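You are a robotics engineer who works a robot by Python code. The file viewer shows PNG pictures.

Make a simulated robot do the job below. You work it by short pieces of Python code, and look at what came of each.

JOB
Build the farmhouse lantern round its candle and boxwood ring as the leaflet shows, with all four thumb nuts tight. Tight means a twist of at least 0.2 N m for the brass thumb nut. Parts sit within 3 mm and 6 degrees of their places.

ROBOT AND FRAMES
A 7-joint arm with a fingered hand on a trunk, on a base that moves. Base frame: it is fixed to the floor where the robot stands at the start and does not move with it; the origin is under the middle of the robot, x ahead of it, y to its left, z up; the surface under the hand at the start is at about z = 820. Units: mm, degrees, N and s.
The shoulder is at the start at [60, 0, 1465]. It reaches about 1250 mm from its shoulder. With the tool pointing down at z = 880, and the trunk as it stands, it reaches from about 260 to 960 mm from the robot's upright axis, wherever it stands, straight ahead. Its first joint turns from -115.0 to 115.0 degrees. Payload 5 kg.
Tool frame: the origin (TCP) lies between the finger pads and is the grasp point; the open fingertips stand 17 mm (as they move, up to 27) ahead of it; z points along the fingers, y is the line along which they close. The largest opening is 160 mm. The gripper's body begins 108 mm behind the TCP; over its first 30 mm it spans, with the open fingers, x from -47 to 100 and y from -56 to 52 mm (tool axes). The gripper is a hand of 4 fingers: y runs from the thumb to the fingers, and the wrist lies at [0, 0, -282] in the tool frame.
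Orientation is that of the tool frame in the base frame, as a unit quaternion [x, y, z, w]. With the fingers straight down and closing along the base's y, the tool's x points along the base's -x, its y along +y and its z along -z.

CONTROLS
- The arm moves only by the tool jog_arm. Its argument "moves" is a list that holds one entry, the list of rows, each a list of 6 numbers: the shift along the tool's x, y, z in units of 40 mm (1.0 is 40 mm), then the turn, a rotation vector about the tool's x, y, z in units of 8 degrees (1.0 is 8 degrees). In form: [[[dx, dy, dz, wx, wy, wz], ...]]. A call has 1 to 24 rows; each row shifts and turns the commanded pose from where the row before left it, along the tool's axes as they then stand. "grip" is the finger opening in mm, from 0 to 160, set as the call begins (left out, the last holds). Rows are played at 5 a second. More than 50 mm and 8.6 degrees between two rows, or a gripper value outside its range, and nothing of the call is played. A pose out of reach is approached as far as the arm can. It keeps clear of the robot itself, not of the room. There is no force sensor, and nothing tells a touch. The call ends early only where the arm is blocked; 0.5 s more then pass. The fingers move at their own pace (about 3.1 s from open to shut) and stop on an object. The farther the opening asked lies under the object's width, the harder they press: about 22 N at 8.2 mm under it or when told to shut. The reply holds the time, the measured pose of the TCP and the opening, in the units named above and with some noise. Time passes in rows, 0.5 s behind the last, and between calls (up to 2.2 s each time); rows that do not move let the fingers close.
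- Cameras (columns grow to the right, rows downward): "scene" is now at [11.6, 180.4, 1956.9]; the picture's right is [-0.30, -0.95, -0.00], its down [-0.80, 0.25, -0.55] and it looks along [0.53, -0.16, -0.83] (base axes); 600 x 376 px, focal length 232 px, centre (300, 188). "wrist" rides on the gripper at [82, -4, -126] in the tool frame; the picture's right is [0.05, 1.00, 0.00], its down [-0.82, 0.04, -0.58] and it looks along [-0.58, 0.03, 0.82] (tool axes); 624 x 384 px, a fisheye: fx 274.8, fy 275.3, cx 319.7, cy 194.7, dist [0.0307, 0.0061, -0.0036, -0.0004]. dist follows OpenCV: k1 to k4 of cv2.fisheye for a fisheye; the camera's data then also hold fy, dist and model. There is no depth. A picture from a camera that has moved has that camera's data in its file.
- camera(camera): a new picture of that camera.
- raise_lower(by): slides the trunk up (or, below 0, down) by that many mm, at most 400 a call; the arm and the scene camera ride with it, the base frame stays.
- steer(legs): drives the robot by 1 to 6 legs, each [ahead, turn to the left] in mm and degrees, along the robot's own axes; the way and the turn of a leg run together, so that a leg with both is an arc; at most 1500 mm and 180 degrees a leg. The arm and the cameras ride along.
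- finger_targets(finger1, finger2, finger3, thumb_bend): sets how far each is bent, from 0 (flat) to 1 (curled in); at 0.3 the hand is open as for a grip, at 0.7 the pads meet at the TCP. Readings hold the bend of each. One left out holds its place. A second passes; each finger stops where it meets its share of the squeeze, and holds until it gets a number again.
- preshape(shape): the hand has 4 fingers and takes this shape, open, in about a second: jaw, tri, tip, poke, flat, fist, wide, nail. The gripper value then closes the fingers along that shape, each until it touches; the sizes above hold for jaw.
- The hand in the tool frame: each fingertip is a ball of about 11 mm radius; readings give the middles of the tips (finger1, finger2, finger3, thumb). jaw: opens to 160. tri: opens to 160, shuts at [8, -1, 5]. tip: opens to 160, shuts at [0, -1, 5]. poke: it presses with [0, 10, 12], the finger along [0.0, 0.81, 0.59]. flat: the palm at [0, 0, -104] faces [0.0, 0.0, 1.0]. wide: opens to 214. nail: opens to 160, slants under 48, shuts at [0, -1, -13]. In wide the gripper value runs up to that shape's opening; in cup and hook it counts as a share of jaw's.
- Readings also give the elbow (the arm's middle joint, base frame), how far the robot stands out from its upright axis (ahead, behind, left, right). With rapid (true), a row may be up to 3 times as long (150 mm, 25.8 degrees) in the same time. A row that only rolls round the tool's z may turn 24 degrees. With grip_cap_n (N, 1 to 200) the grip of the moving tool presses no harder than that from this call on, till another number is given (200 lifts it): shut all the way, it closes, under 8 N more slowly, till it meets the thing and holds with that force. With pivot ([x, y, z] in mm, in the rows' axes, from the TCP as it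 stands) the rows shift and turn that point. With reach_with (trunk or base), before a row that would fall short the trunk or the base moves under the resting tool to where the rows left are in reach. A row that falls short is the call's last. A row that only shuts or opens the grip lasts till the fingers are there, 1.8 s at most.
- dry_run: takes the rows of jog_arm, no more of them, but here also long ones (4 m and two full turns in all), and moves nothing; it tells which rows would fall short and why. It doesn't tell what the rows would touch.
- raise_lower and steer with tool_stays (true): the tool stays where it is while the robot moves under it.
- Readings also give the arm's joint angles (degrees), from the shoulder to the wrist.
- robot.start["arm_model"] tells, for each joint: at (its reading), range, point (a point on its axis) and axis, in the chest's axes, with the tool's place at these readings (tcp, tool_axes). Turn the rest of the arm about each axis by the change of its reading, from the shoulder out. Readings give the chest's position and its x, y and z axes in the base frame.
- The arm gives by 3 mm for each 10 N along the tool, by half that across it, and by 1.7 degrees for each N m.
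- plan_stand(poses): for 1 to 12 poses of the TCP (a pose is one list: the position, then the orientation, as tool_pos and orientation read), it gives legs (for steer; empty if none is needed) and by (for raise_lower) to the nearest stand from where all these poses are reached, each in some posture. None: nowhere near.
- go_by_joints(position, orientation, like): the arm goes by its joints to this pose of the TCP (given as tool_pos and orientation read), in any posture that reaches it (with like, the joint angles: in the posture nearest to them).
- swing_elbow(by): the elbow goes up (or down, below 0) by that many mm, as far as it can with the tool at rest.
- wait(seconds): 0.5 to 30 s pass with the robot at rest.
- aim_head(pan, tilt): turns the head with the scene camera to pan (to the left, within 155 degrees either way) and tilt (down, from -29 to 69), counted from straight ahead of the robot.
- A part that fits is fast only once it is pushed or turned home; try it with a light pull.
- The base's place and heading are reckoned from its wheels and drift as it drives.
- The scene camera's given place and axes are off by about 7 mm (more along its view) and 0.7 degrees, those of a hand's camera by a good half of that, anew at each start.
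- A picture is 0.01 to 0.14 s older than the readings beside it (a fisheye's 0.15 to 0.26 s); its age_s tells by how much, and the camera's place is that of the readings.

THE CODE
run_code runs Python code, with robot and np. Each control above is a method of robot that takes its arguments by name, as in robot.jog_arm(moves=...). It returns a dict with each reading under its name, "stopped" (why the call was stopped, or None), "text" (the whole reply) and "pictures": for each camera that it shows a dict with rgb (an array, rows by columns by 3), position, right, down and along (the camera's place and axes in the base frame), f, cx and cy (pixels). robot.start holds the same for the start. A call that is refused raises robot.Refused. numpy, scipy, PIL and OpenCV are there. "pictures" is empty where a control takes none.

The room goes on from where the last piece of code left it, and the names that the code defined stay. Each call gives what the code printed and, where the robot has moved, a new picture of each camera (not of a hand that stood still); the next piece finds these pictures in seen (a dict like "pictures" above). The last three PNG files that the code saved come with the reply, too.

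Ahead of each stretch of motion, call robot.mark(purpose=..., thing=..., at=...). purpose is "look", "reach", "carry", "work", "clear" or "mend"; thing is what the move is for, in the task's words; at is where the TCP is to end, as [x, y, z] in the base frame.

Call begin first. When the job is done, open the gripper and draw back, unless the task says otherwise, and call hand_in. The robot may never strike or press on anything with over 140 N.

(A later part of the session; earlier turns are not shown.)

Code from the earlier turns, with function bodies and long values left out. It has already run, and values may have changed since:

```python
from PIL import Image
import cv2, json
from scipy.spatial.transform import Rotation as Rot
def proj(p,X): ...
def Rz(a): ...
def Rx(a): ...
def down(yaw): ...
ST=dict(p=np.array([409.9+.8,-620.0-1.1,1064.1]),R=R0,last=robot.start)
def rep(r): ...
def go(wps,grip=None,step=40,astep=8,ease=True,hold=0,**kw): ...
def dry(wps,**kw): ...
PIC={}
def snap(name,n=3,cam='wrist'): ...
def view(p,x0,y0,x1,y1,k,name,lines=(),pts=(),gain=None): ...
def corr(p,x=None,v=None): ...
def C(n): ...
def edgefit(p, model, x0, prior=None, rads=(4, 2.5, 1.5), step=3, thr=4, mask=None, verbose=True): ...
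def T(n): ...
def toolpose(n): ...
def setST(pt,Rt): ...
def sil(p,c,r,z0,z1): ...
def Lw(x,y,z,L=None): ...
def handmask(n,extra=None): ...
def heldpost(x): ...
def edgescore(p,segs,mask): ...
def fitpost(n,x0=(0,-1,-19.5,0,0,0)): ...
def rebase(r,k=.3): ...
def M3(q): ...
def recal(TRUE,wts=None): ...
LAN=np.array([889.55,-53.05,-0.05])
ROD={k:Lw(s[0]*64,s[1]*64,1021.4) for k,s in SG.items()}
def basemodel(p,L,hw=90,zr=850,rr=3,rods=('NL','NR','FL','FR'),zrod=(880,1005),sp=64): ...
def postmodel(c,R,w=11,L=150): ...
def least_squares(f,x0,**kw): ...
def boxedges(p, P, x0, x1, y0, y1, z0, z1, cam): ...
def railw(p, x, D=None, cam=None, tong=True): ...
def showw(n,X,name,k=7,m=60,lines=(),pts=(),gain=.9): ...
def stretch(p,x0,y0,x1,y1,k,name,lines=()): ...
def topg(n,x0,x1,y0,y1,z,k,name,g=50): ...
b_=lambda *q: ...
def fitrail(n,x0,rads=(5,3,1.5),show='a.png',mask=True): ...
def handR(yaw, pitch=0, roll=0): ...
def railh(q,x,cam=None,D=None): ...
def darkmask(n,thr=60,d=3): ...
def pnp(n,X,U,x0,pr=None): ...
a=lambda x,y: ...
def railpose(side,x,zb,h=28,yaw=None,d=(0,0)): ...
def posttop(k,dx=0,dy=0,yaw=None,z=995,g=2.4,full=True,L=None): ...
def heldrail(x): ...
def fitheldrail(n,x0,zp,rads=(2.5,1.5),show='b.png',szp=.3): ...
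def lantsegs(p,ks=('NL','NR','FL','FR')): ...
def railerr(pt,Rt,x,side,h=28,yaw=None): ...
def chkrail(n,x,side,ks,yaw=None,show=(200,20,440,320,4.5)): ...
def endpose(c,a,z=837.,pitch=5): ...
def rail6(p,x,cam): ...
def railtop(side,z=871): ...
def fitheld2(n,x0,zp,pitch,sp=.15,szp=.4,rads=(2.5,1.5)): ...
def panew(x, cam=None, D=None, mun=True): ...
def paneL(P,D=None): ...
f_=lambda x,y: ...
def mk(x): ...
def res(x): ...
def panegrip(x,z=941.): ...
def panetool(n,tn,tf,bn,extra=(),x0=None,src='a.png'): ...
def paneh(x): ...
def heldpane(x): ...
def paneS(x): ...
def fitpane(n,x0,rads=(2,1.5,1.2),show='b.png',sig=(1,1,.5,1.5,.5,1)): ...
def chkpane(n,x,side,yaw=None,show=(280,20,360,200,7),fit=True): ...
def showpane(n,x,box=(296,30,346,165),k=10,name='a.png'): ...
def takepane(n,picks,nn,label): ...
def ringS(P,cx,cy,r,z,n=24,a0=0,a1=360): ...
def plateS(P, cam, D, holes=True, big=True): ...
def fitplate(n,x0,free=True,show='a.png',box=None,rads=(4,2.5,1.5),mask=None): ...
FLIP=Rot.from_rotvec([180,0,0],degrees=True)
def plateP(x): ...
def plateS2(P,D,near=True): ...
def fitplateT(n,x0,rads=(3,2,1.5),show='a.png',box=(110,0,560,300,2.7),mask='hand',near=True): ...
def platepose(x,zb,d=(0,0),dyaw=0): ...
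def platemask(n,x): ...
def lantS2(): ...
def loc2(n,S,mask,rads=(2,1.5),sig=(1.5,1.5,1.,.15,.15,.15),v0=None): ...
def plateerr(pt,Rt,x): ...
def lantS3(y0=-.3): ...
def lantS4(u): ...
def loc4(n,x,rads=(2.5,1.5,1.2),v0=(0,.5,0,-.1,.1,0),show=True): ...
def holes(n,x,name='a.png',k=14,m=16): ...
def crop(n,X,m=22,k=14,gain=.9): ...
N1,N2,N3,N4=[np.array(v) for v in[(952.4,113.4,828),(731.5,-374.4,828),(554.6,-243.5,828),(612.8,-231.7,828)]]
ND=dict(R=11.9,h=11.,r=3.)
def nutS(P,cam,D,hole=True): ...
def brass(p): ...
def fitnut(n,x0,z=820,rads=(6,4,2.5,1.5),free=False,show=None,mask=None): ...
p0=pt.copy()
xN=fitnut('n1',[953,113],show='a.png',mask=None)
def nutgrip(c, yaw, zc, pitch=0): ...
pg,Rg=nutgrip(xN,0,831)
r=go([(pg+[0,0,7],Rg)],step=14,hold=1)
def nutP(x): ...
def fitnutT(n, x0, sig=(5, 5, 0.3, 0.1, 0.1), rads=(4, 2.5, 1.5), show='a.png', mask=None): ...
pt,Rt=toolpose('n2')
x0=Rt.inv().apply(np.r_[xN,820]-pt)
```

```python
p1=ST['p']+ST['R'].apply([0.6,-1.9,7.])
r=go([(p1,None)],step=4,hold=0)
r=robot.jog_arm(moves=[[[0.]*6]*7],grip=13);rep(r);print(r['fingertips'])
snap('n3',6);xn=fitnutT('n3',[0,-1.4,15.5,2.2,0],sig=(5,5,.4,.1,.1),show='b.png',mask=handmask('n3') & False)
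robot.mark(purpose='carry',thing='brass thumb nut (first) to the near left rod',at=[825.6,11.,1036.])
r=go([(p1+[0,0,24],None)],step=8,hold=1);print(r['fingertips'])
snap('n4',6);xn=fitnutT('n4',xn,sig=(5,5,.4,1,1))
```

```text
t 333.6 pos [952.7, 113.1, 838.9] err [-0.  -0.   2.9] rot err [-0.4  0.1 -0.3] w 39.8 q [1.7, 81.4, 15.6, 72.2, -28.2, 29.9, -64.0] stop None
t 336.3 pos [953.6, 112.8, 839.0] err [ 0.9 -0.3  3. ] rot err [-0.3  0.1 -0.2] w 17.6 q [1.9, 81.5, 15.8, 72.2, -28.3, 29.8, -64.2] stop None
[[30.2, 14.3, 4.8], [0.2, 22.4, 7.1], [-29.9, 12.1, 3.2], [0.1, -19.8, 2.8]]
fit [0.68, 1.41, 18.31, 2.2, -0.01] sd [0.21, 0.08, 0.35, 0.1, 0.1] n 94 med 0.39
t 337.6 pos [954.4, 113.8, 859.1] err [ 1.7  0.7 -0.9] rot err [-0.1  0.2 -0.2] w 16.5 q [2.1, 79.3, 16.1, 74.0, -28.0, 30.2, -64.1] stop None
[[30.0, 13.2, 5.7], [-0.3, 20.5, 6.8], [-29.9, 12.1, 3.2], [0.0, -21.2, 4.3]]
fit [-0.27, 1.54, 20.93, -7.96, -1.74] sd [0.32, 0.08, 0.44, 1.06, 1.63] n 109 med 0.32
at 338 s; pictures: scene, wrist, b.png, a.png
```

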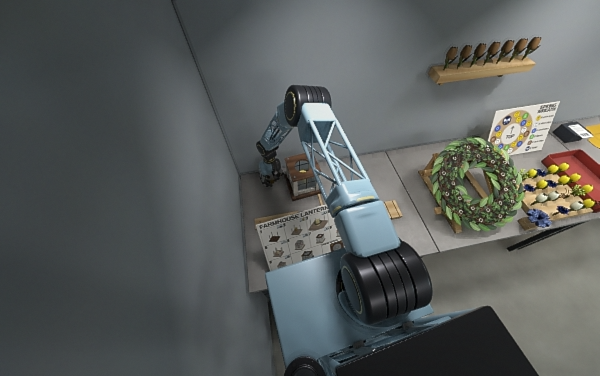

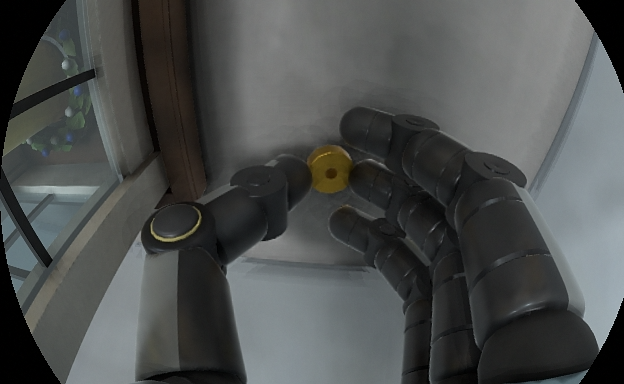

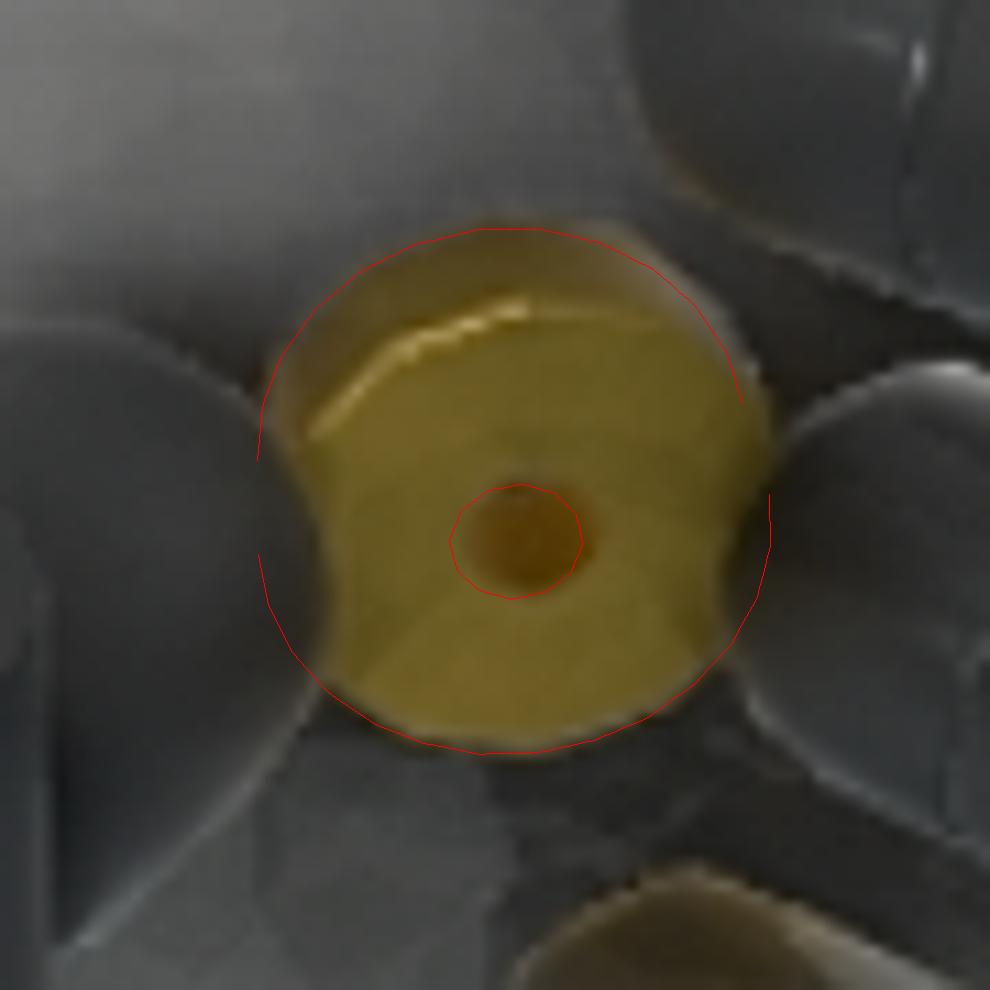

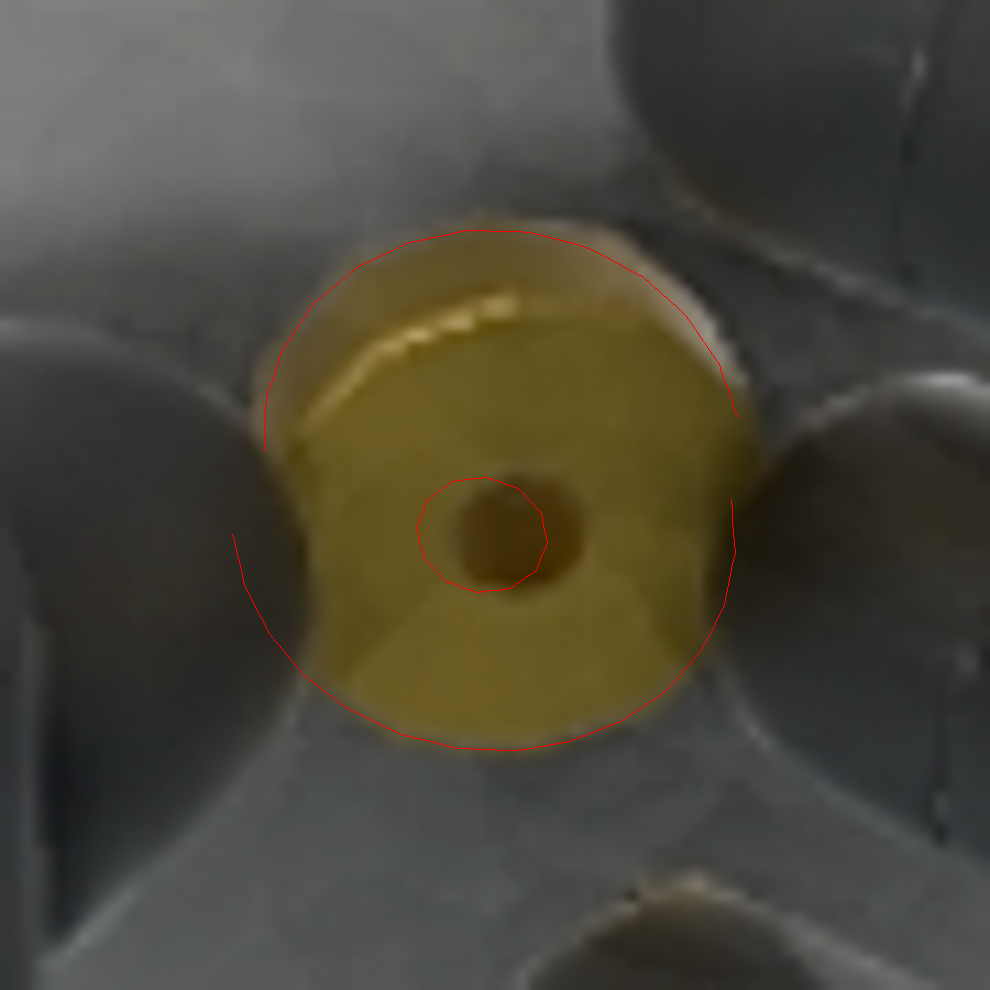

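```python
def nutimg(p,c,rad=10):
    q=brass(p);a=p['rgb'].astype(float);L=a[...,:2].mean(2);yy,xx=np.mgrid[:384,:624];d=np.hypot(xx-c[0],yy-c[1])
    ring=(d>rad-2)&(d<rad+1);m=np.median(L[ring]);h=np.clip(1-L/m,0,1)*(d<rad)*400
    im=q['rgb'].copy();im[...,1]=np.clip(h,0,255);im[...,2]=im[...,1];im[...,0]=np.where(d<rad,255,im[...,0]);q['rgb']=im;return q
def nutS2(P,D,fing=True):
    g=58 if fing else 85
    return ringS(P,0,0,D['R']-.3,D['h']-.3,10,180-g+12,180+g-12)+ringS(P,0,0,D['R']-.3,.3,12,-g-10,g+10)+ringS(P,0,0,3.3,D['h']-.4,12)
def fitnutT(n,x0,sig=(5,5,.4,3,3),rads=(3,2,1.5),show='a.png',fing=True):
    q=T(n);x0=np.array(x0[:5],float);P,R=nutP(np.r_[x0,0]);qb=nutimg(q,proj(q,P(0,0,10))[0])
    x,L=edgefit(qb,lambda x:nutS2(nutP(np.r_[x,0])[0],ND,fing),x0,rads=rads,step=1,thr=12,prior=lambda x:(x-x0)/np.array(sig))
    if show:
        u,v=proj(q,x[:3])[0].astype(int);view(q,u-45,v-40,u+45,v+50,11,show,lines=L,gain=.8)
    return np.r_[x,0]
xa=fitnutT('n2',[1,-3.3,21.5,2.2,0],sig=(5,5,2,.1,.1),show=None,fing=False)
xa=fitnutT('n3',[0.5,1.4,18.3,2.2,0],show=None,sig=(5,5,2,3,3))
xn=fitnutT('n4',[0.5,1.,19,2.2,0],show=None,sig=(5,5,2,3,3))
r=go([(ST['p']+[0,10,50],None)],step=12,hold=0);print(r['fingertips'])
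snap('n5',6);xn=fitnutT('n5',xn,sig=(5,5,2,3,3))
```

```text
fit [1.24, -3.35, 21.08, 2.17, -0.05] sd [0.17, 0.05, 0.3, 0.1, 0.12] n 127 med 0.27
fit [0.4, 1.12, 18.55, 8.61, -2.82] sd [0.23, 0.12, 0.36, 0.94, 0.79] n 102 med 0.27
fit [-0.22, 0.5, 20.67, 9.69, -3.44] sd [0.21, 0.11, 0.33, 0.82, 0.66] n 103 med 0.15
t 339.1 pos [955.0, 124.9, 909.2] err [ 2.3  1.8 -0.8] rot err [-0.1  0.2 -0.2] w 16.9 q [1.9, 74.4, 16.7, 77.8, -27.4, 31.5, -63.2] stop None
[[29.9, 14.2, 4.7], [-0.3, 20.5, 6.8], [-29.8, 12.4, 3.8], [0.0, -21.2, 4.3]]
fit [-0.2, 0.34, 21.18, 9.13, -2.54] sd [0.21, 0.11, 0.33, 0.84, 0.66] n 103 med 0.14
at 339 s; pictures: scene, wrist, a.png
```

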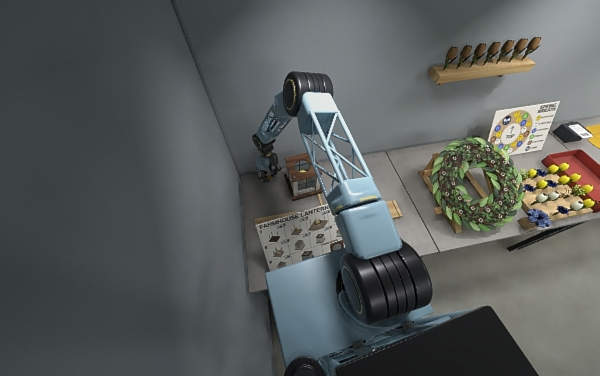

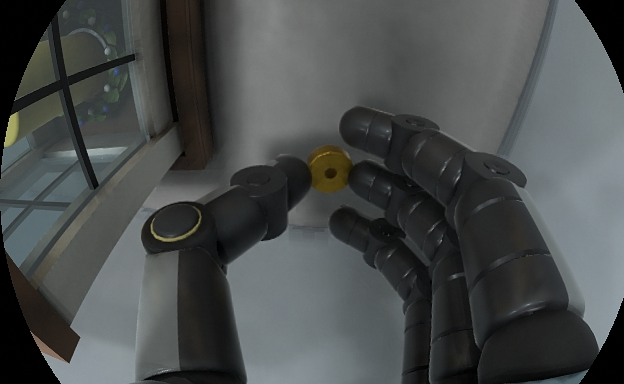

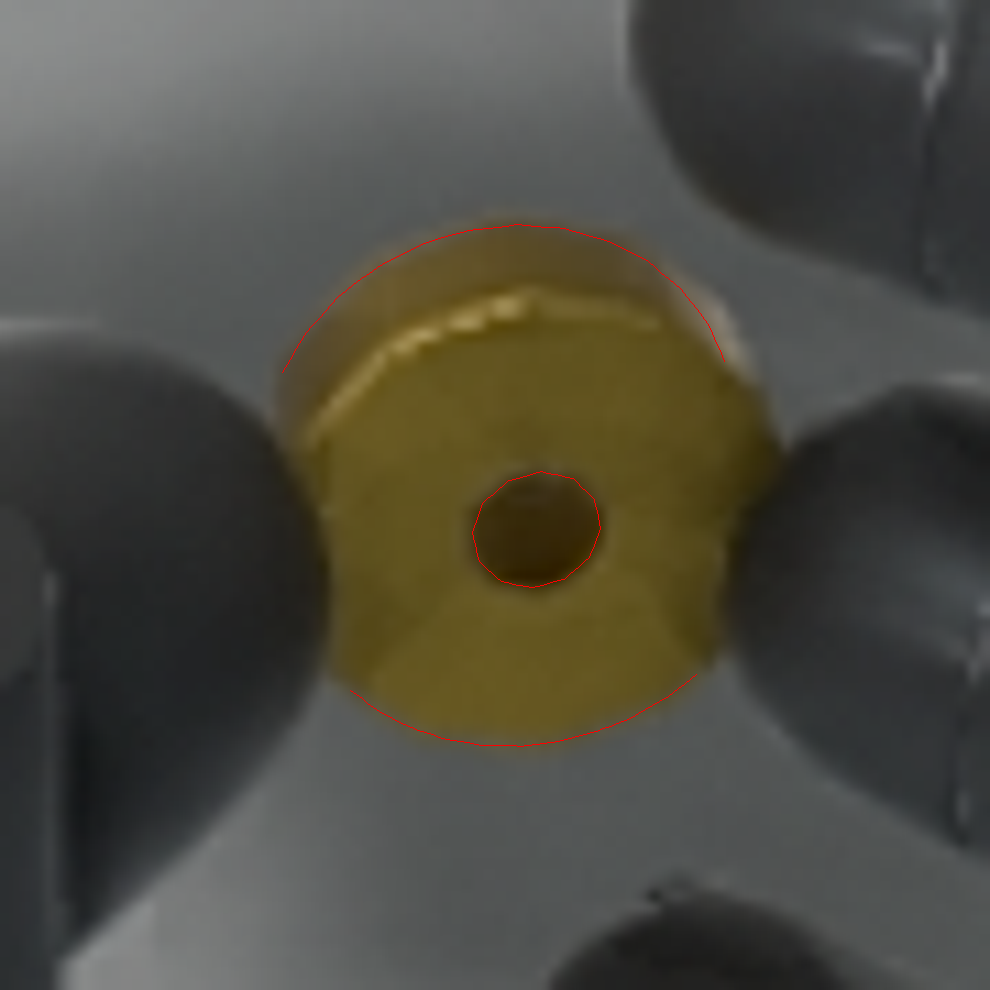

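```python
def holec(n,c,rad=10):
    q=nutimg(PIC[n],c,rad);h=q['rgb'][...,1].astype(float);h=np.clip(h-40,0,60);yy,xx=np.mgrid[:384,:624];return np.array([(h*xx).sum(),(h*yy).sum()])/h.sum(),h.sum()/60
for n in('n3','n4','n5'):
    c,a=holec(n,(331,173));b_=brass(PIC[n])['rgb'][140:200,325:335,0].mean(1)
    up=np.interp(128,b_[:12],np.arange(140,152));lo=np.interp(-128,-b_[45:],np.arange(185,200))
    print(n,c.round(2).tolist(),round(a,1),round(up,2),round(lo,2))
ims=[np.array(Image.fromarray((255*(PIC[n]['rgb'][135:215,280:385]/255.)**.6).astype(np.uint8)).resize((735,560),Image.BICUBIC)) for n in('n3','n4','n5')]
Image.fromarray(np.vstack(ims)).save('a.png')
```

```text
n3 [332.01, 174.22] 87.0 146.02 193.78
n4 [330.85, 172.99] 103.1 145.24 192.67
n5 [330.25, 172.78] 109.9 145.13 192.19
at 339 s; pictures: a.png
```

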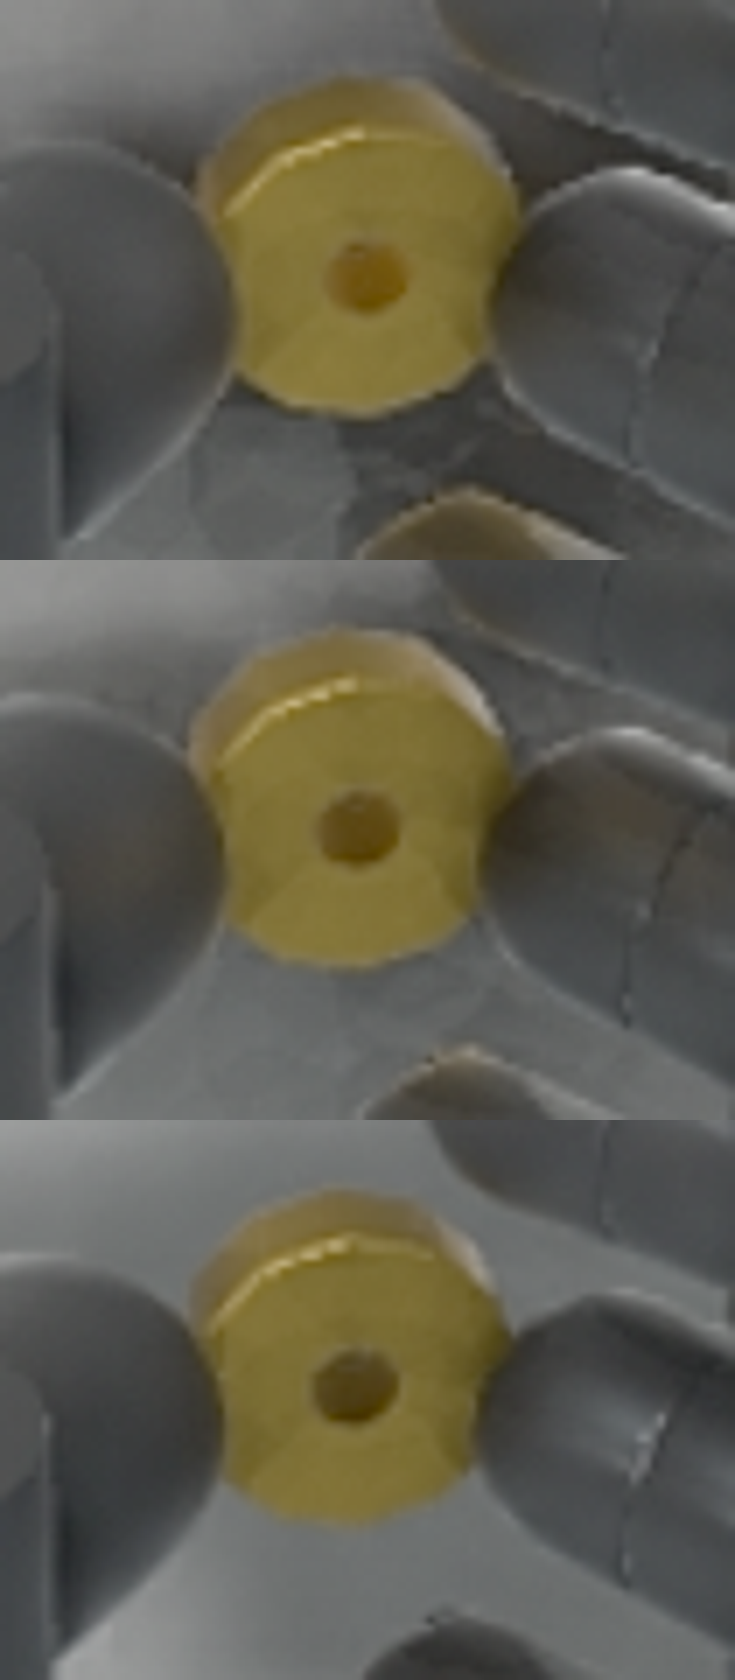

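```python
pz=p1.copy()
robot.mark(purpose='mend',thing='brass thumb nut (first): pinch it lower',at=[float(pz[0]),float(pz[1]),836.])
r=go([(pz+[0,0,20],None),(pz+[0,0,4.5],None)],step=25,hold=0)
r=go([(pz+[0,1.5,4],None),(pz+[0,1.5,4],None),(pz+[0,1.5,-3.5],None)],step=4,grip=34,hold=1);print(r['fingertips'])
snap('n6',6);xn=fitnutT('n6',[0,0,16.5,2.2,0],sig=(5,5,2,.1,.1),fing=False)
```

```text
t 340.4 pos [955.3, 113.9, 840.1] err [ 2.6  0.8 -0.4] rot err [-0.   0.2 -0.2] w 16.9 q [1.9, 81.6, 16.0, 71.8, -28.0, 30.2, -64.5] stop None
t 341.9 pos [955.4, 118.8, 838.1] err [2.7 4.2 5.6] rot err [-0.4  0.  -0.1] w 37.5 q [1.1, 81.7, 15.6, 71.7, -28.1, 29.9, -63.9] stop None
[[29.9, 26.2, 5.6], [0.0, 30.9, 6.5], [-30.5, 27.6, 6.0], [-0.3, -28.4, 1.6]]
fit [1.63, -2.09, 15.86, 2.18, -0.04] sd [0.17, 0.05, 0.3, 0.1, 0.11] n 130 med 0.31
at 342 s; pictures: scene, wrist, a.png
```

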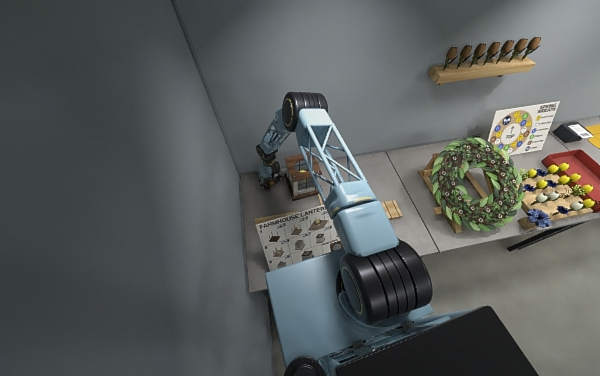

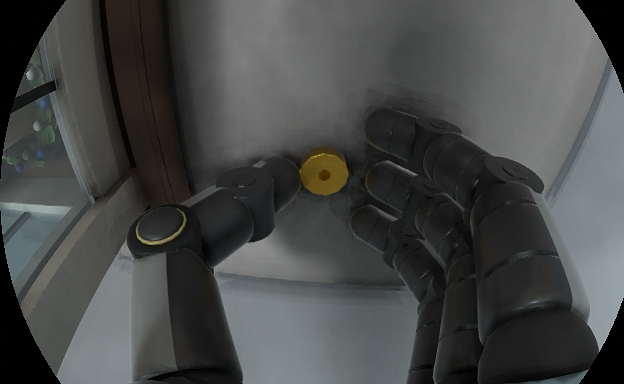

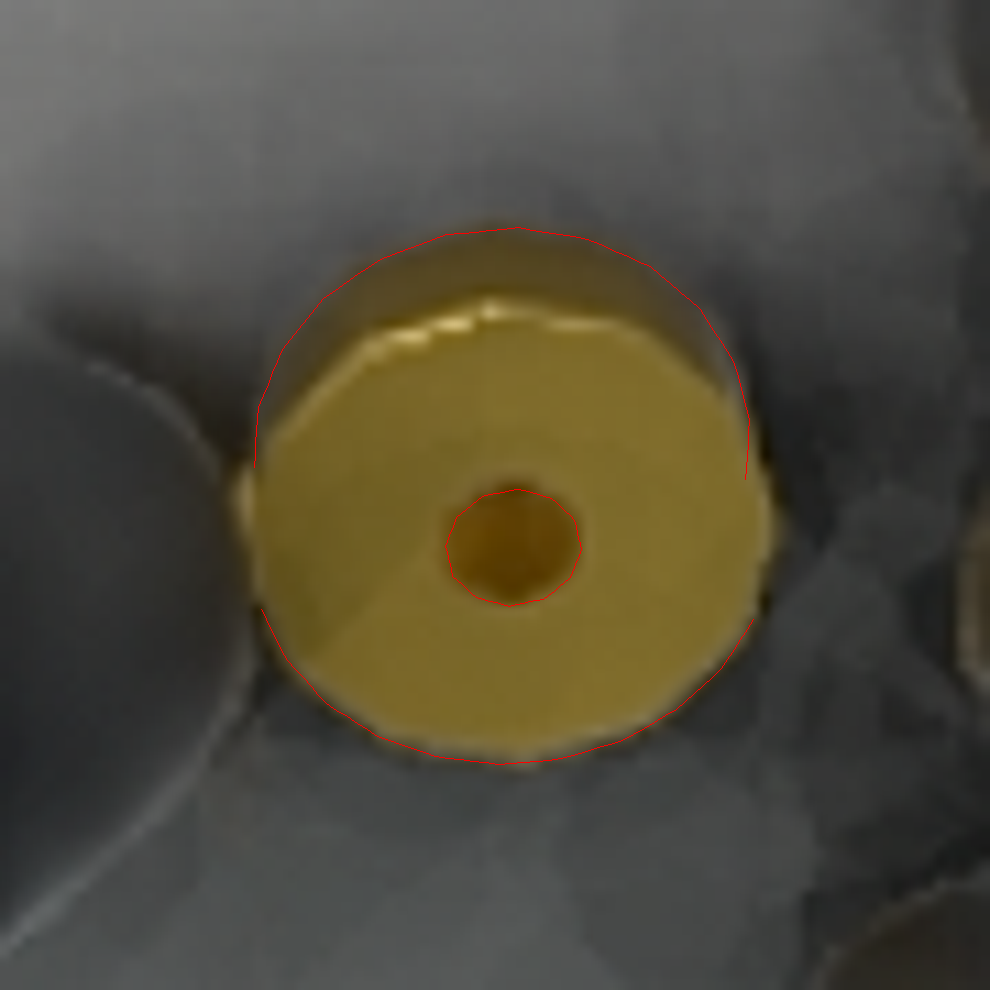

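```python
R1=down(0)*Rx(0.4);pth=ST['p']+ST['R'].apply([0,-28,4]);p2=pth-R1.apply([0,-28,4])+[-0.8,-1.,2.]
r=go([(p2,R1)],step=4,hold=0)
r=robot.jog_arm(moves=[[[0.]*6]*6],grip=10,grip_cap_n=10);rep(r);print(r['fingertips'])
snap('n7',6);xn=fitnutT('n7',[0.5,-1,16.5,0,0],sig=(1,5,2,1,1),show='b.png')
robot.mark(purpose='carry',thing='brass thumb nut (first) to the near left rod',at=[825.6,11.,1036.])
r=go([(p2+[0,0,30],None)],step=8,hold=1);print(r['fingertips'])
snap('n8',6);xn=fitnutT('n8',xn,sig=(1,5,2,3,3))
for n in('n7','n8'):print(holec(n,proj(T(n),xn[:3]+[0,0,-10])[0]))
```

```text
t 342.7 pos [953.8, 117.3, 837.0] err [1.9 3.5 3.8] rot err [ 0.3 -0.1 -0.1] w 32.7 q [-0.5, 81.4, 13.9, 71.7, -28.5, 30.1, -62.3] stop None
t 344.0 pos [954.2, 115.5, 838.1] err [2.3 1.7 4.9] rot err [ 0.1 -0.1  0. ] w 19.7 q [-0.6, 81.4, 13.7, 71.8, -28.6, 30.2, -62.2] stop None
[[30.7, 15.2, 4.3], [0.0, 23.1, 5.5], [-30.1, 15.5, 4.6], [-0.3, -18.6, 3.0]]
fit [-0.4, 3.34, 16.51, -10.04, -5.13] sd [0.23, 0.11, 0.36, 1.32, 0.95] n 93 med 0.24
t 345.4 pos [954.1, 115.3, 860.5] err [ 2.2  1.5 -2.7] rot err [-0.1  0.2 -0.1] w 17.1 q [-0.4, 78.8, 13.8, 74.0, -28.4, 30.7, -61.9] stop None
[[30.1, 13.8, 3.9], [-1.0, 23.5, 7.0], [-30.0, 12.7, 5.3], [0.4, -17.4, 3.8]]
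fit [-1.68, 3.03, 20.11, 8.54, -3.78] sd [0.21, 0.12, 0.33, 0.91, 0.69] n 103 med 0.17
(array([332.7, 176.9]), np.float64(92.98333333333333))
(array([335.1, 175.9]), np.float64(102.23333333333333))
at 345 s; pictures: scene, wrist, b.png, a.png
```

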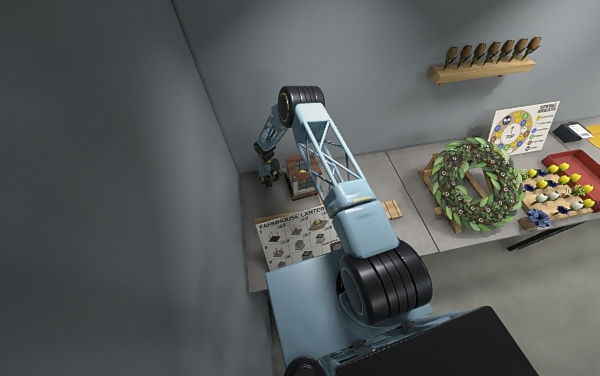

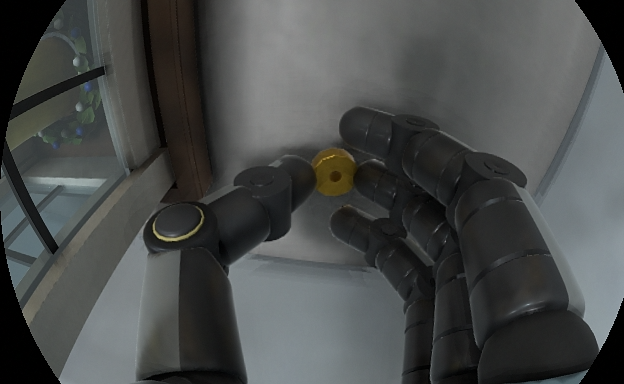

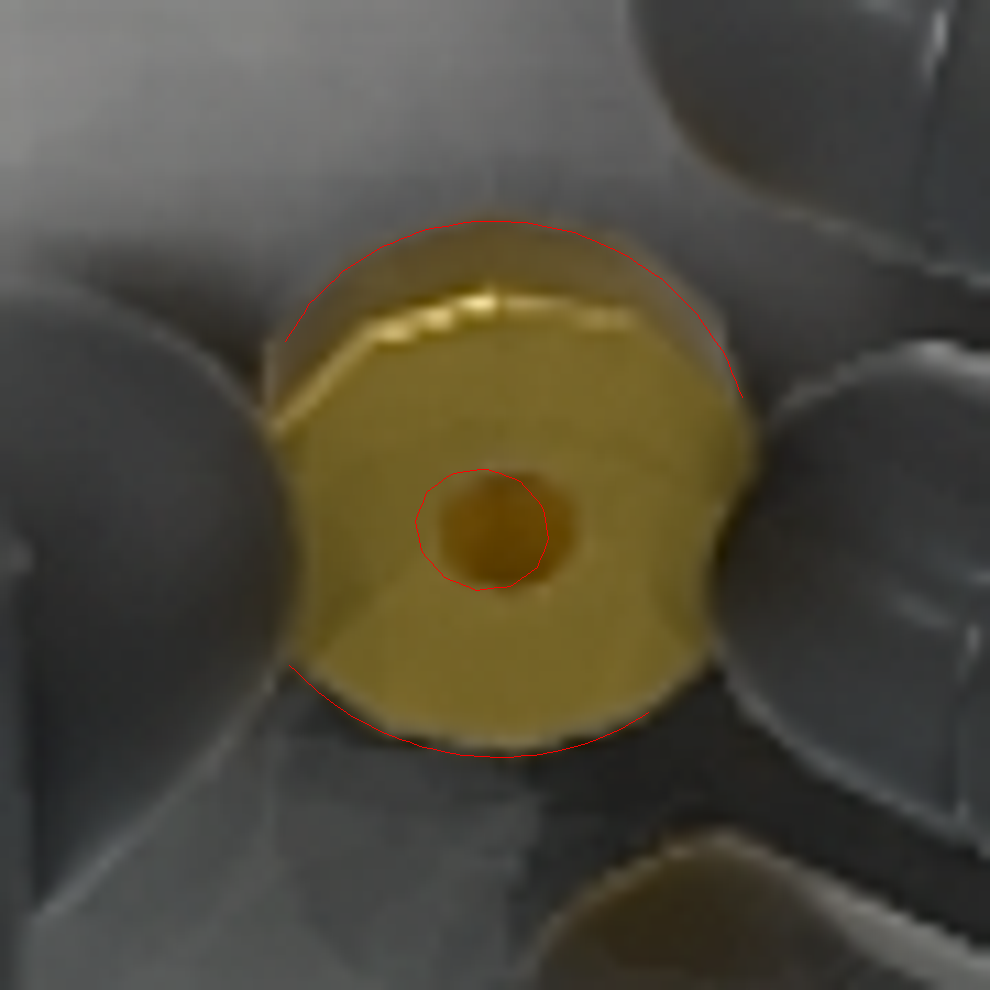

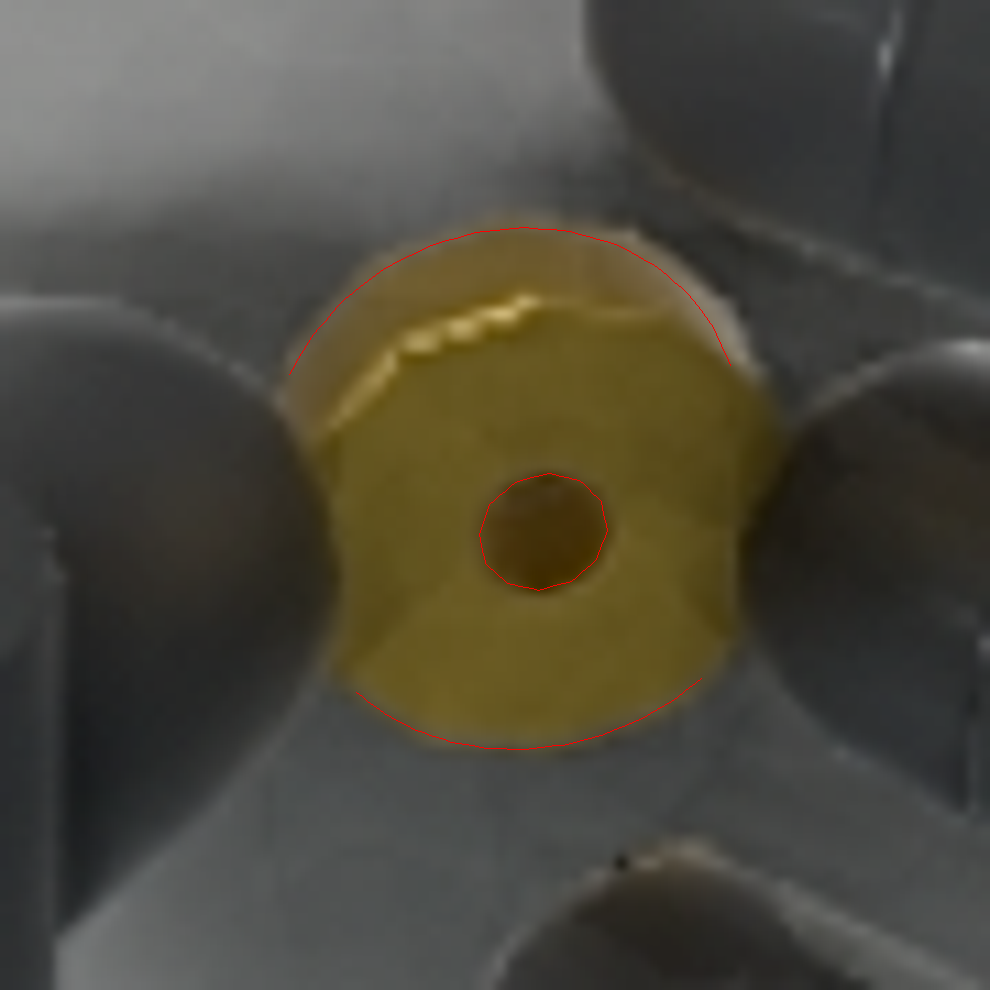

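```python
r=go([(ST['p']+[-8,12,60],None)],step=14,hold=0);print(r['fingertips'])
snap('n9',6)
for n in('n8','n9'):
    c,a=holec(n,(335,176));b_=brass(PIC[n])['rgb'][140:205,329:339,0].mean(1)
    print(n,c.round(2).tolist(),round(np.interp(128,b_[:14],np.arange(140,154)),2),round(np.interp(-128,-b_[48:],np.arange(188,205)),2))
```

```text
t 347.0 pos [946.5, 127.0, 920.2] err [ 2.6  1.2 -3. ] rot err [-0.1  0.2 -0.1] w 16.5 q [-0.8, 72.2, 14.2, 80.1, -27.8, 31.4, -60.6] stop None
[[30.1, 13.8, 3.9], [-0.2, 23.1, 5.6], [-30.0, 12.7, 5.3], [-0.4, -19.5, 3.7]]
n8 [335.11, 175.94] 148.1 195.39
n9 [334.38, 175.83] 148.14 195.12
at 347 s; pictures: scene, wrist
```

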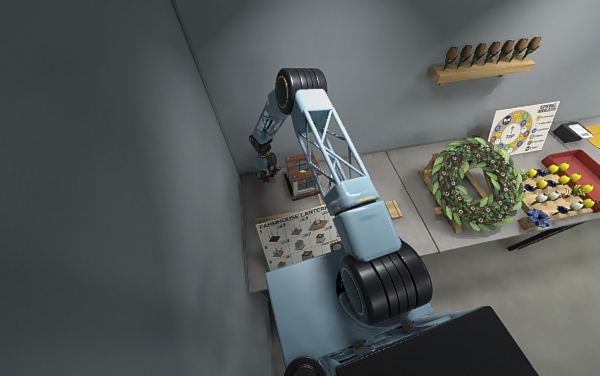

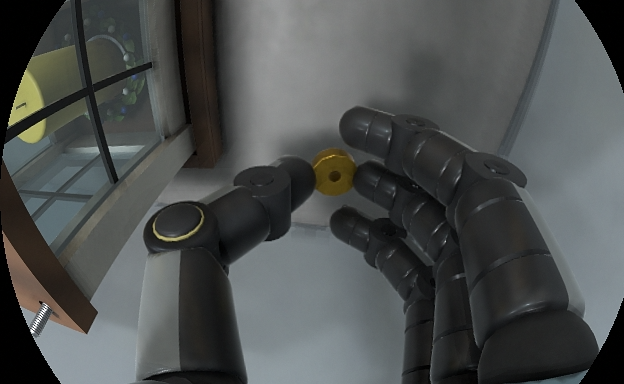

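```python
xn=np.array([-1.,2.6,18.7,2,0,0])
def nutpose(k,x,zb,yaw,d=(0,0),tilt=None):
    R=down(yaw)*Rot.from_rotvec(x[3:6] if tilt is None else tilt,degrees=True).inv();return np.r_[ROD[k][:2]+d,zb]-R.apply(x[:3]),R
ph,Rh=nutpose('NL',xn,1052,90);print(ph)
w=[(np.array([925,135,1000]),down(8)),(np.array([880,110,1072]),down(45)),(ph+[8,25,10],down(84)),(ph,Rh)]
dry(w)
r=go(w,step=36,astep=8,hold=2);print(r['fingertips'])
snap('n10',8);view(C('n10'),150,0,500,300,3.4,'a.png',gain=.8,pts=[ROD[k] for k in ROD]);print(holec('n10',(334,176)))
```

```text
[ 828.9   10.  1070.6]
every row is in reach
fingertips at the last pose, as now bent (base frame): [[816.0, -18.0, 1066.0], [807.0, 12.0, 1065.0], [817.0, 42.0, 1065.0], [849.0, 12.0, 1065.0]]
t 350.7 pos [832.2, 11.1, 1070.0] err [ 3.3  1.1 -0.6] rot err [-0.2  0.3 -0.3] w 16.3 q [25.4, 56.1, 34.6, 106.9, -52.2, 37.1, -137.2] stop None
[[30.1, 13.8, 3.9], [-0.2, 23.1, 5.6], [-30.0, 12.7, 5.3], [-0.4, -19.5, 3.7]]
(array([332.8, 175.6]), np.float64(114.81666666666666))
at 351 s; pictures: scene, wrist, a.png
```

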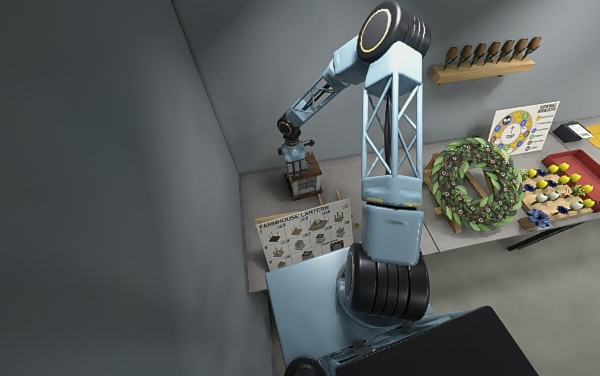

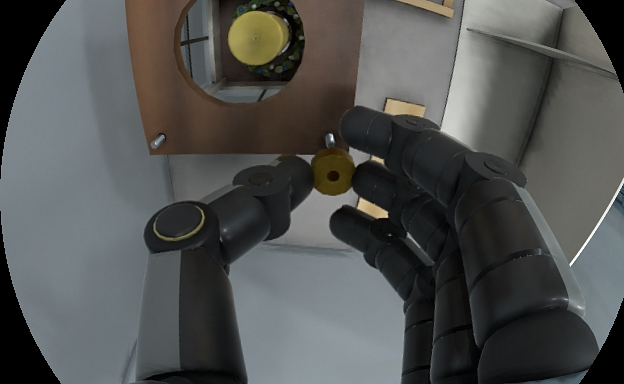

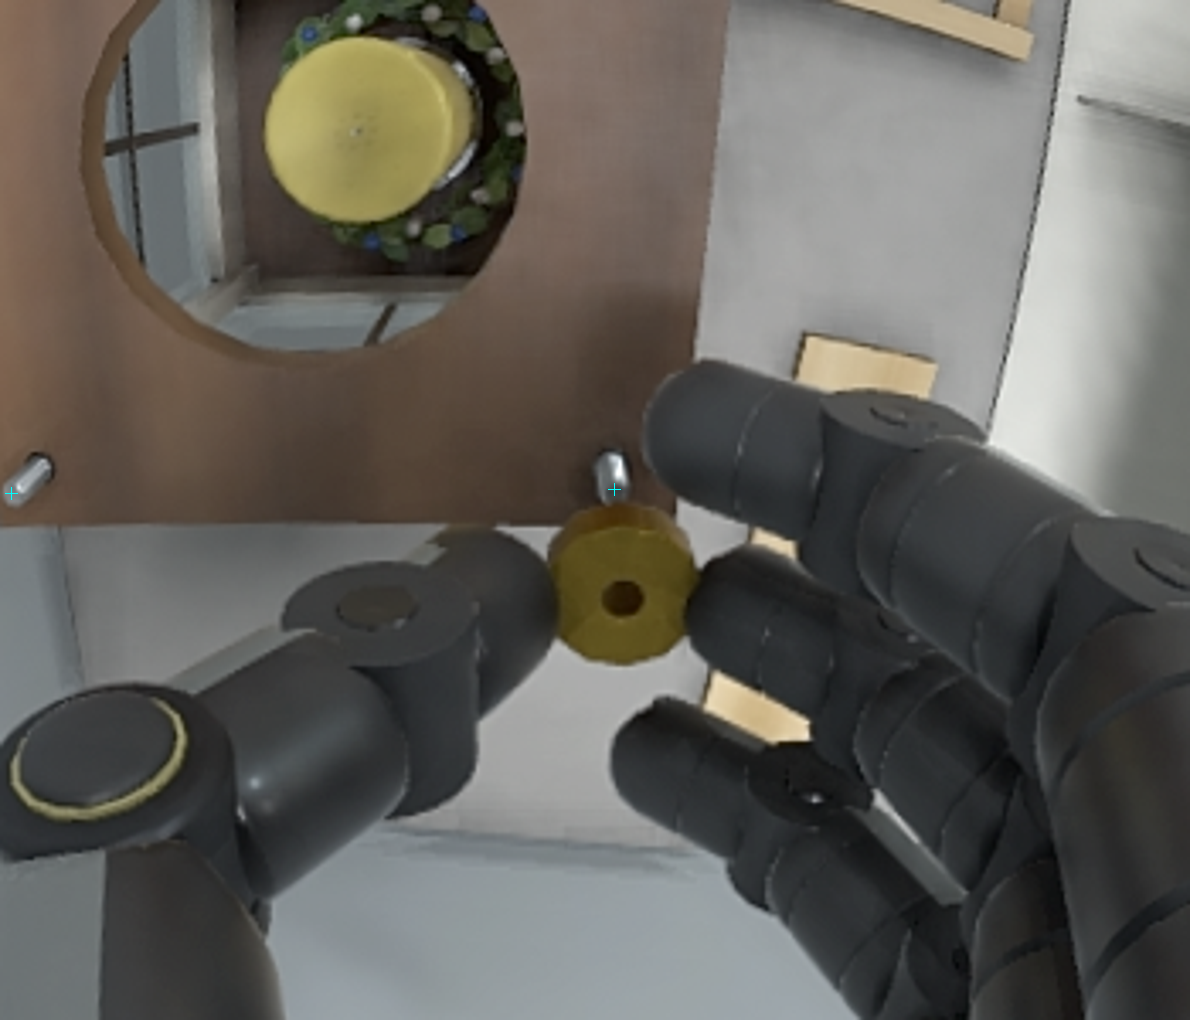

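```python
q=T('k10');x10=fitplateT('k10',[-13.2,-1.29,18.02,.13,1.,.18],show=None,near=False,rads=(2,1.5));P,R=plateP(x10)
tips=[]
for (a,b_),uv in zip([(64,64),(64,-64),(-64,64),(-64,-64)],[(100,330),(808-440,345),(193,835-440),(713-440,838-440)]):
    u,v=np.round(proj(q,P(a,b_,12))[0]).astype(int);tips.append(((a,b_),np.array([u-20+(uv[0]+.5)/11-.5,v-20+(uv[1]+.5)/11-.5])))
rr=least_squares(lambda x:np.ravel([(proj(q,P(*(Rz(x[2]).apply([a,b_,0])[:2]+x[:2]),x[3]))[0]-uv)*(1 if a>0 else .4) for (a,b_),uv in tips]),[0,0,0,26.5]);print(rr.x,rr.fun.round(2))
# rods in the plate's frame (plate x = -world x, plate y = -world y)
PLW=dict(dx=rr.x[0],dy=rr.x[1],dyaw=-rr.x[2],zb=1021.4-rr.x[3]);print(PLW)
```

```text
fit [-13.2, -1.29, 18.02, 0.13, 1.0, 0.18] sd [0.04, 0.03, 0.03, 0.05, 0.03, 0.02] n 392 med 0.12
[-0.8 -0.2  0.1 25.8] [ 0.1 -0.  -0.1 -0.  -0.2  0.3  0.1  0.1]
{'dx': np.float64(-0.7876746222276827), 'dy': np.float64(-0.24540663157778564), 'dyaw': np.float64(-0.12137366123127152), 'zb': np.float64(995.6105044764521)}
at 351 s; pictures: none, as the robot has not moved
```

```python
ZP=PLW['zb']+12
def PW(a,b_,z):return np.array(Lw(PLW['dx'],PLW['dy'],PLW['zb']))+Rz(LAN[2]+PLW['dyaw']).apply([a,b_,z])
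NUTS={}   # rod -> height of the nut's underside
def topS(p,skip=()):
    cam=p['position']-PW(0,0,0);s=79;S=[]
    for ax in(0,1):
        for sg in(-1,1):
            z=0 if sg*cam[ax]>s+4 else 12
            if s-4<sg*cam[ax]<=s+4:z=12
            f=(lambda t:PW(sg*s,t,z)) if ax==0 else (lambda t:PW(t,sg*s,z))
            S+=[(f(t),f(t+39)) for t in(-78,-39,0,39)]
    a=np.degrees(np.arctan2(cam[1],cam[0]))
    if np.hypot(*cam[:2])>50:S+=ringS(PW,0,0,43.7,12,14,a-70,a+70)+ringS(PW,0,0,43.7,0,10,a+180-55,a+180+55)
    else:S+=ringS(PW,0,0,43.7,0,10,a+180-80,a+180+80)
    for k in ROD:
        if k not in NUTS and k not in skip:S+=sil(p,ROD[k],3.,ZP+1.5,1020)
    return S
def brassmask(n,d=3):
    return cv2.dilate((brass(PIC[n])['rgb'][...,0]>215).astype(np.uint8),np.ones((2*d+1,2*d+1),np.uint8))>0
def loctop(n,show=None,rads=(4,2.5,1.5),sig=(2,2,2,.2,.2,.2),skip=(),v0=None,extra=None):
    p=corr(PIC[n]);S=topS(p,skip);m=handmask(n)
    mm=np.zeros((384,624),np.uint8);cv2.circle(mm,(332,172),28,1,-1);m=m|(mm>0)
    for k,z in NUTS.items():
        u,v=proj(p,np.r_[ROD[k][:2],z+5])[0];d=np.linalg.norm(p['position']-ROD[k]);mm[:]=0;cv2.circle(mm,(int(u),int(v)),int(275*17/d)+3,1,-1);m=m|(mm>0)
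    out=loc2(n,S,m,rads=rads,sig=sig,v0=v0)
    if show:view(C(n),*show,'a.png',lines=S,gain=.8,pts=[ROD[k] for k in ROD])
    return out
def nuterr(pt,Rt,x,k):
    o=pt+Rt.apply(x[:3]);ax=(Rt*Rot.from_rotvec(x[3:6],degrees=True)).apply([0,0,-1]);e=o-ROD[k];print('nut underside - rod tip',e.round(2).tolist(),'in tool',Rt.inv().apply(e).round(2).tolist(),'tilt',np.degrees(ax[:2]).round(1));return e
pt,Rt=loctop('n10',show=(110,0,400,220,4.2))
xa=fitnutT('n10',[-1,1.8,18.7,2,0],sig=(.1,5,2,1,1),show='b.png');nuterr(pt,Rt,xa,'NL')
```

```text
fit [-0.45, -0.65, -0.53, 0.15, -0.26, 0.05] sd [0.19, 0.23, 0.31, 0.1, 0.15, 0.05] n 334 med 0.13
fit [-1.38, 3.09, 20.71, 1.54, -1.04] sd [0.22, 0.1, 0.34, 0.74, 0.69] n 103 med 0.23
nut underside - rod tip [1.18, 1.23, 28.93] in tool [-1.26, -0.14, -28.95] tilt [ 0.5 -1.1]
at 351 s; pictures: a.png, b.png
```

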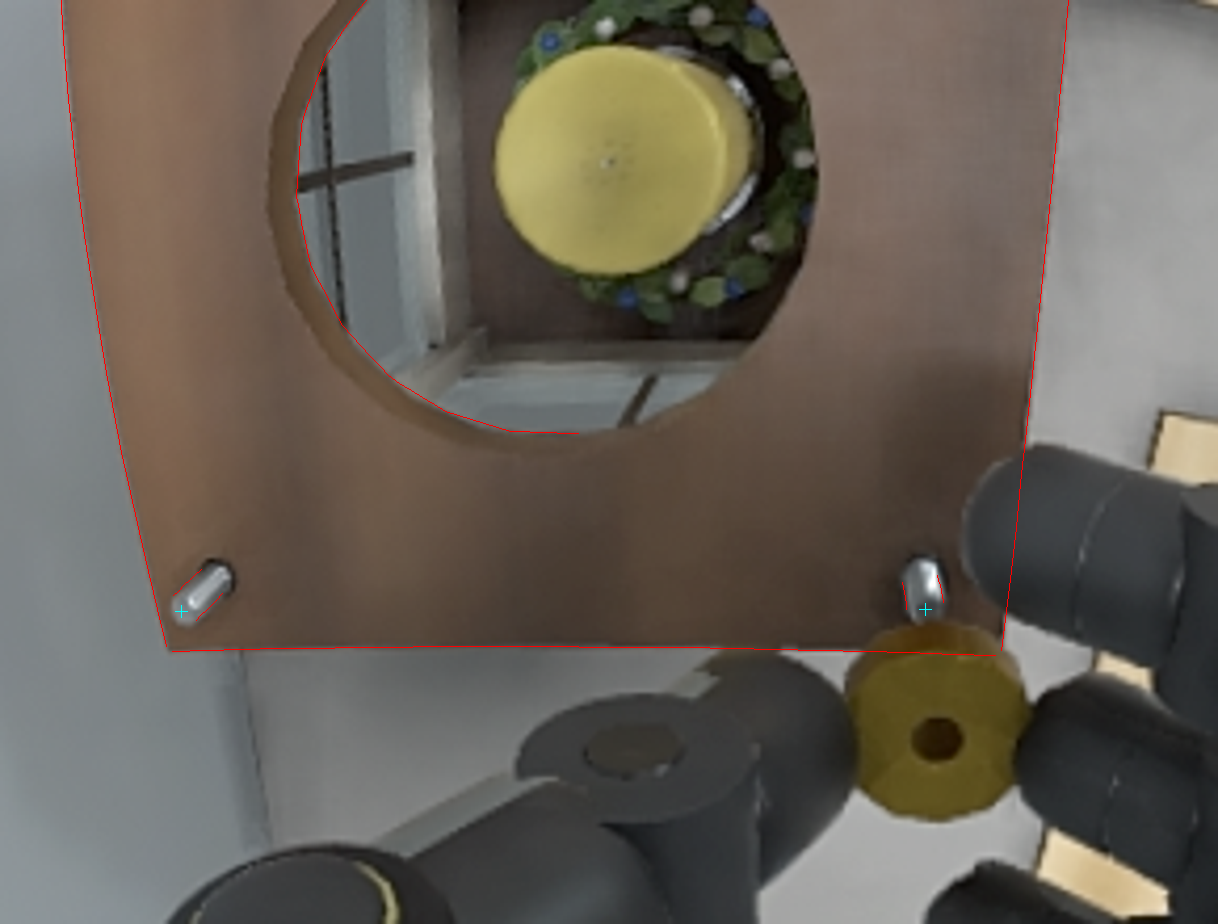

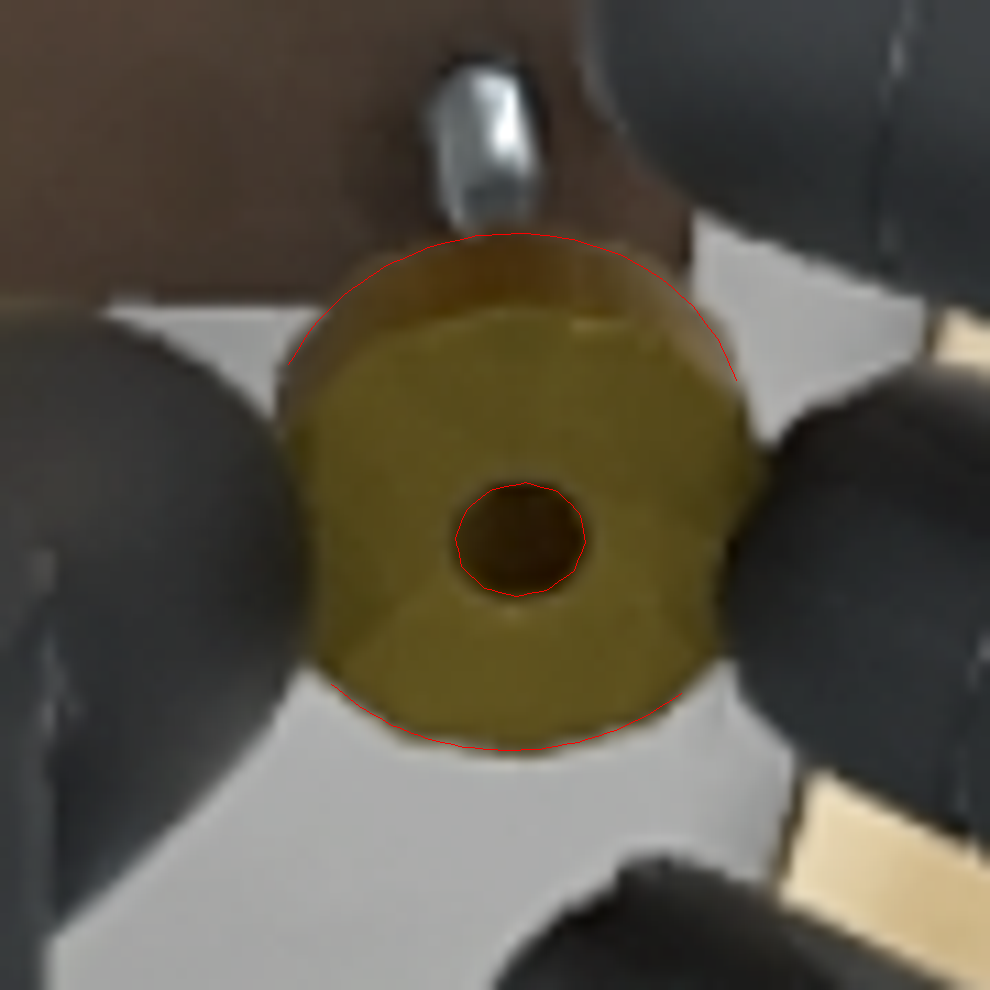

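```python
xn=np.array([-1.05,3.05,19.8,1.5,-.5,0]);setST(pt,Rt)
r=go([nutpose('NL',xn,1025,90)],step=10,astep=2,hold=2)
snap('n11',8);pt,Rt=loctop('n11',show=(110,0,400,240,4.2),skip=('NL',));setST(pt,Rt)
xa=fitnutT('n11',xn,sig=(.05,5,2,1,1),show='b.png');nuterr(pt,Rt,xa,'NL');nuterr(pt,Rt,xn,'NL')
```

```text
t 351.9 pos [829.3, 12.0, 1042.5] err [ 0.1  1.9 -2.2] rot err [-0.1 -0.1 -0.2] w 16.3 q [23.5, 57.8, 31.9, 107.0, -54.8, 33.9, -134.5] stop None
fit [0.83, 0.59, 1.2, 0.07, -0.23, 0.05] sd [0.11, 0.15, 0.21, 0.07, 0.1, 0.05] n 338 med 0.09
fit [-1.11, 2.96, 20.29, 1.59, -0.71] sd [0.1, 0.12, 0.17, 0.77, 0.55] n 96 med 0.29
nut underside - rod tip [-0.12, 1.97, 2.0] in tool [-1.96, 0.16, -2.01] tilt [-0.4 -0.5]
nut underside - rod tip [-0.2, 1.91, 2.49] in tool [-1.9, 0.26, -2.49] tilt [-0.3 -0.3]
at 352 s; pictures: scene, wrist, a.png, b.png
```

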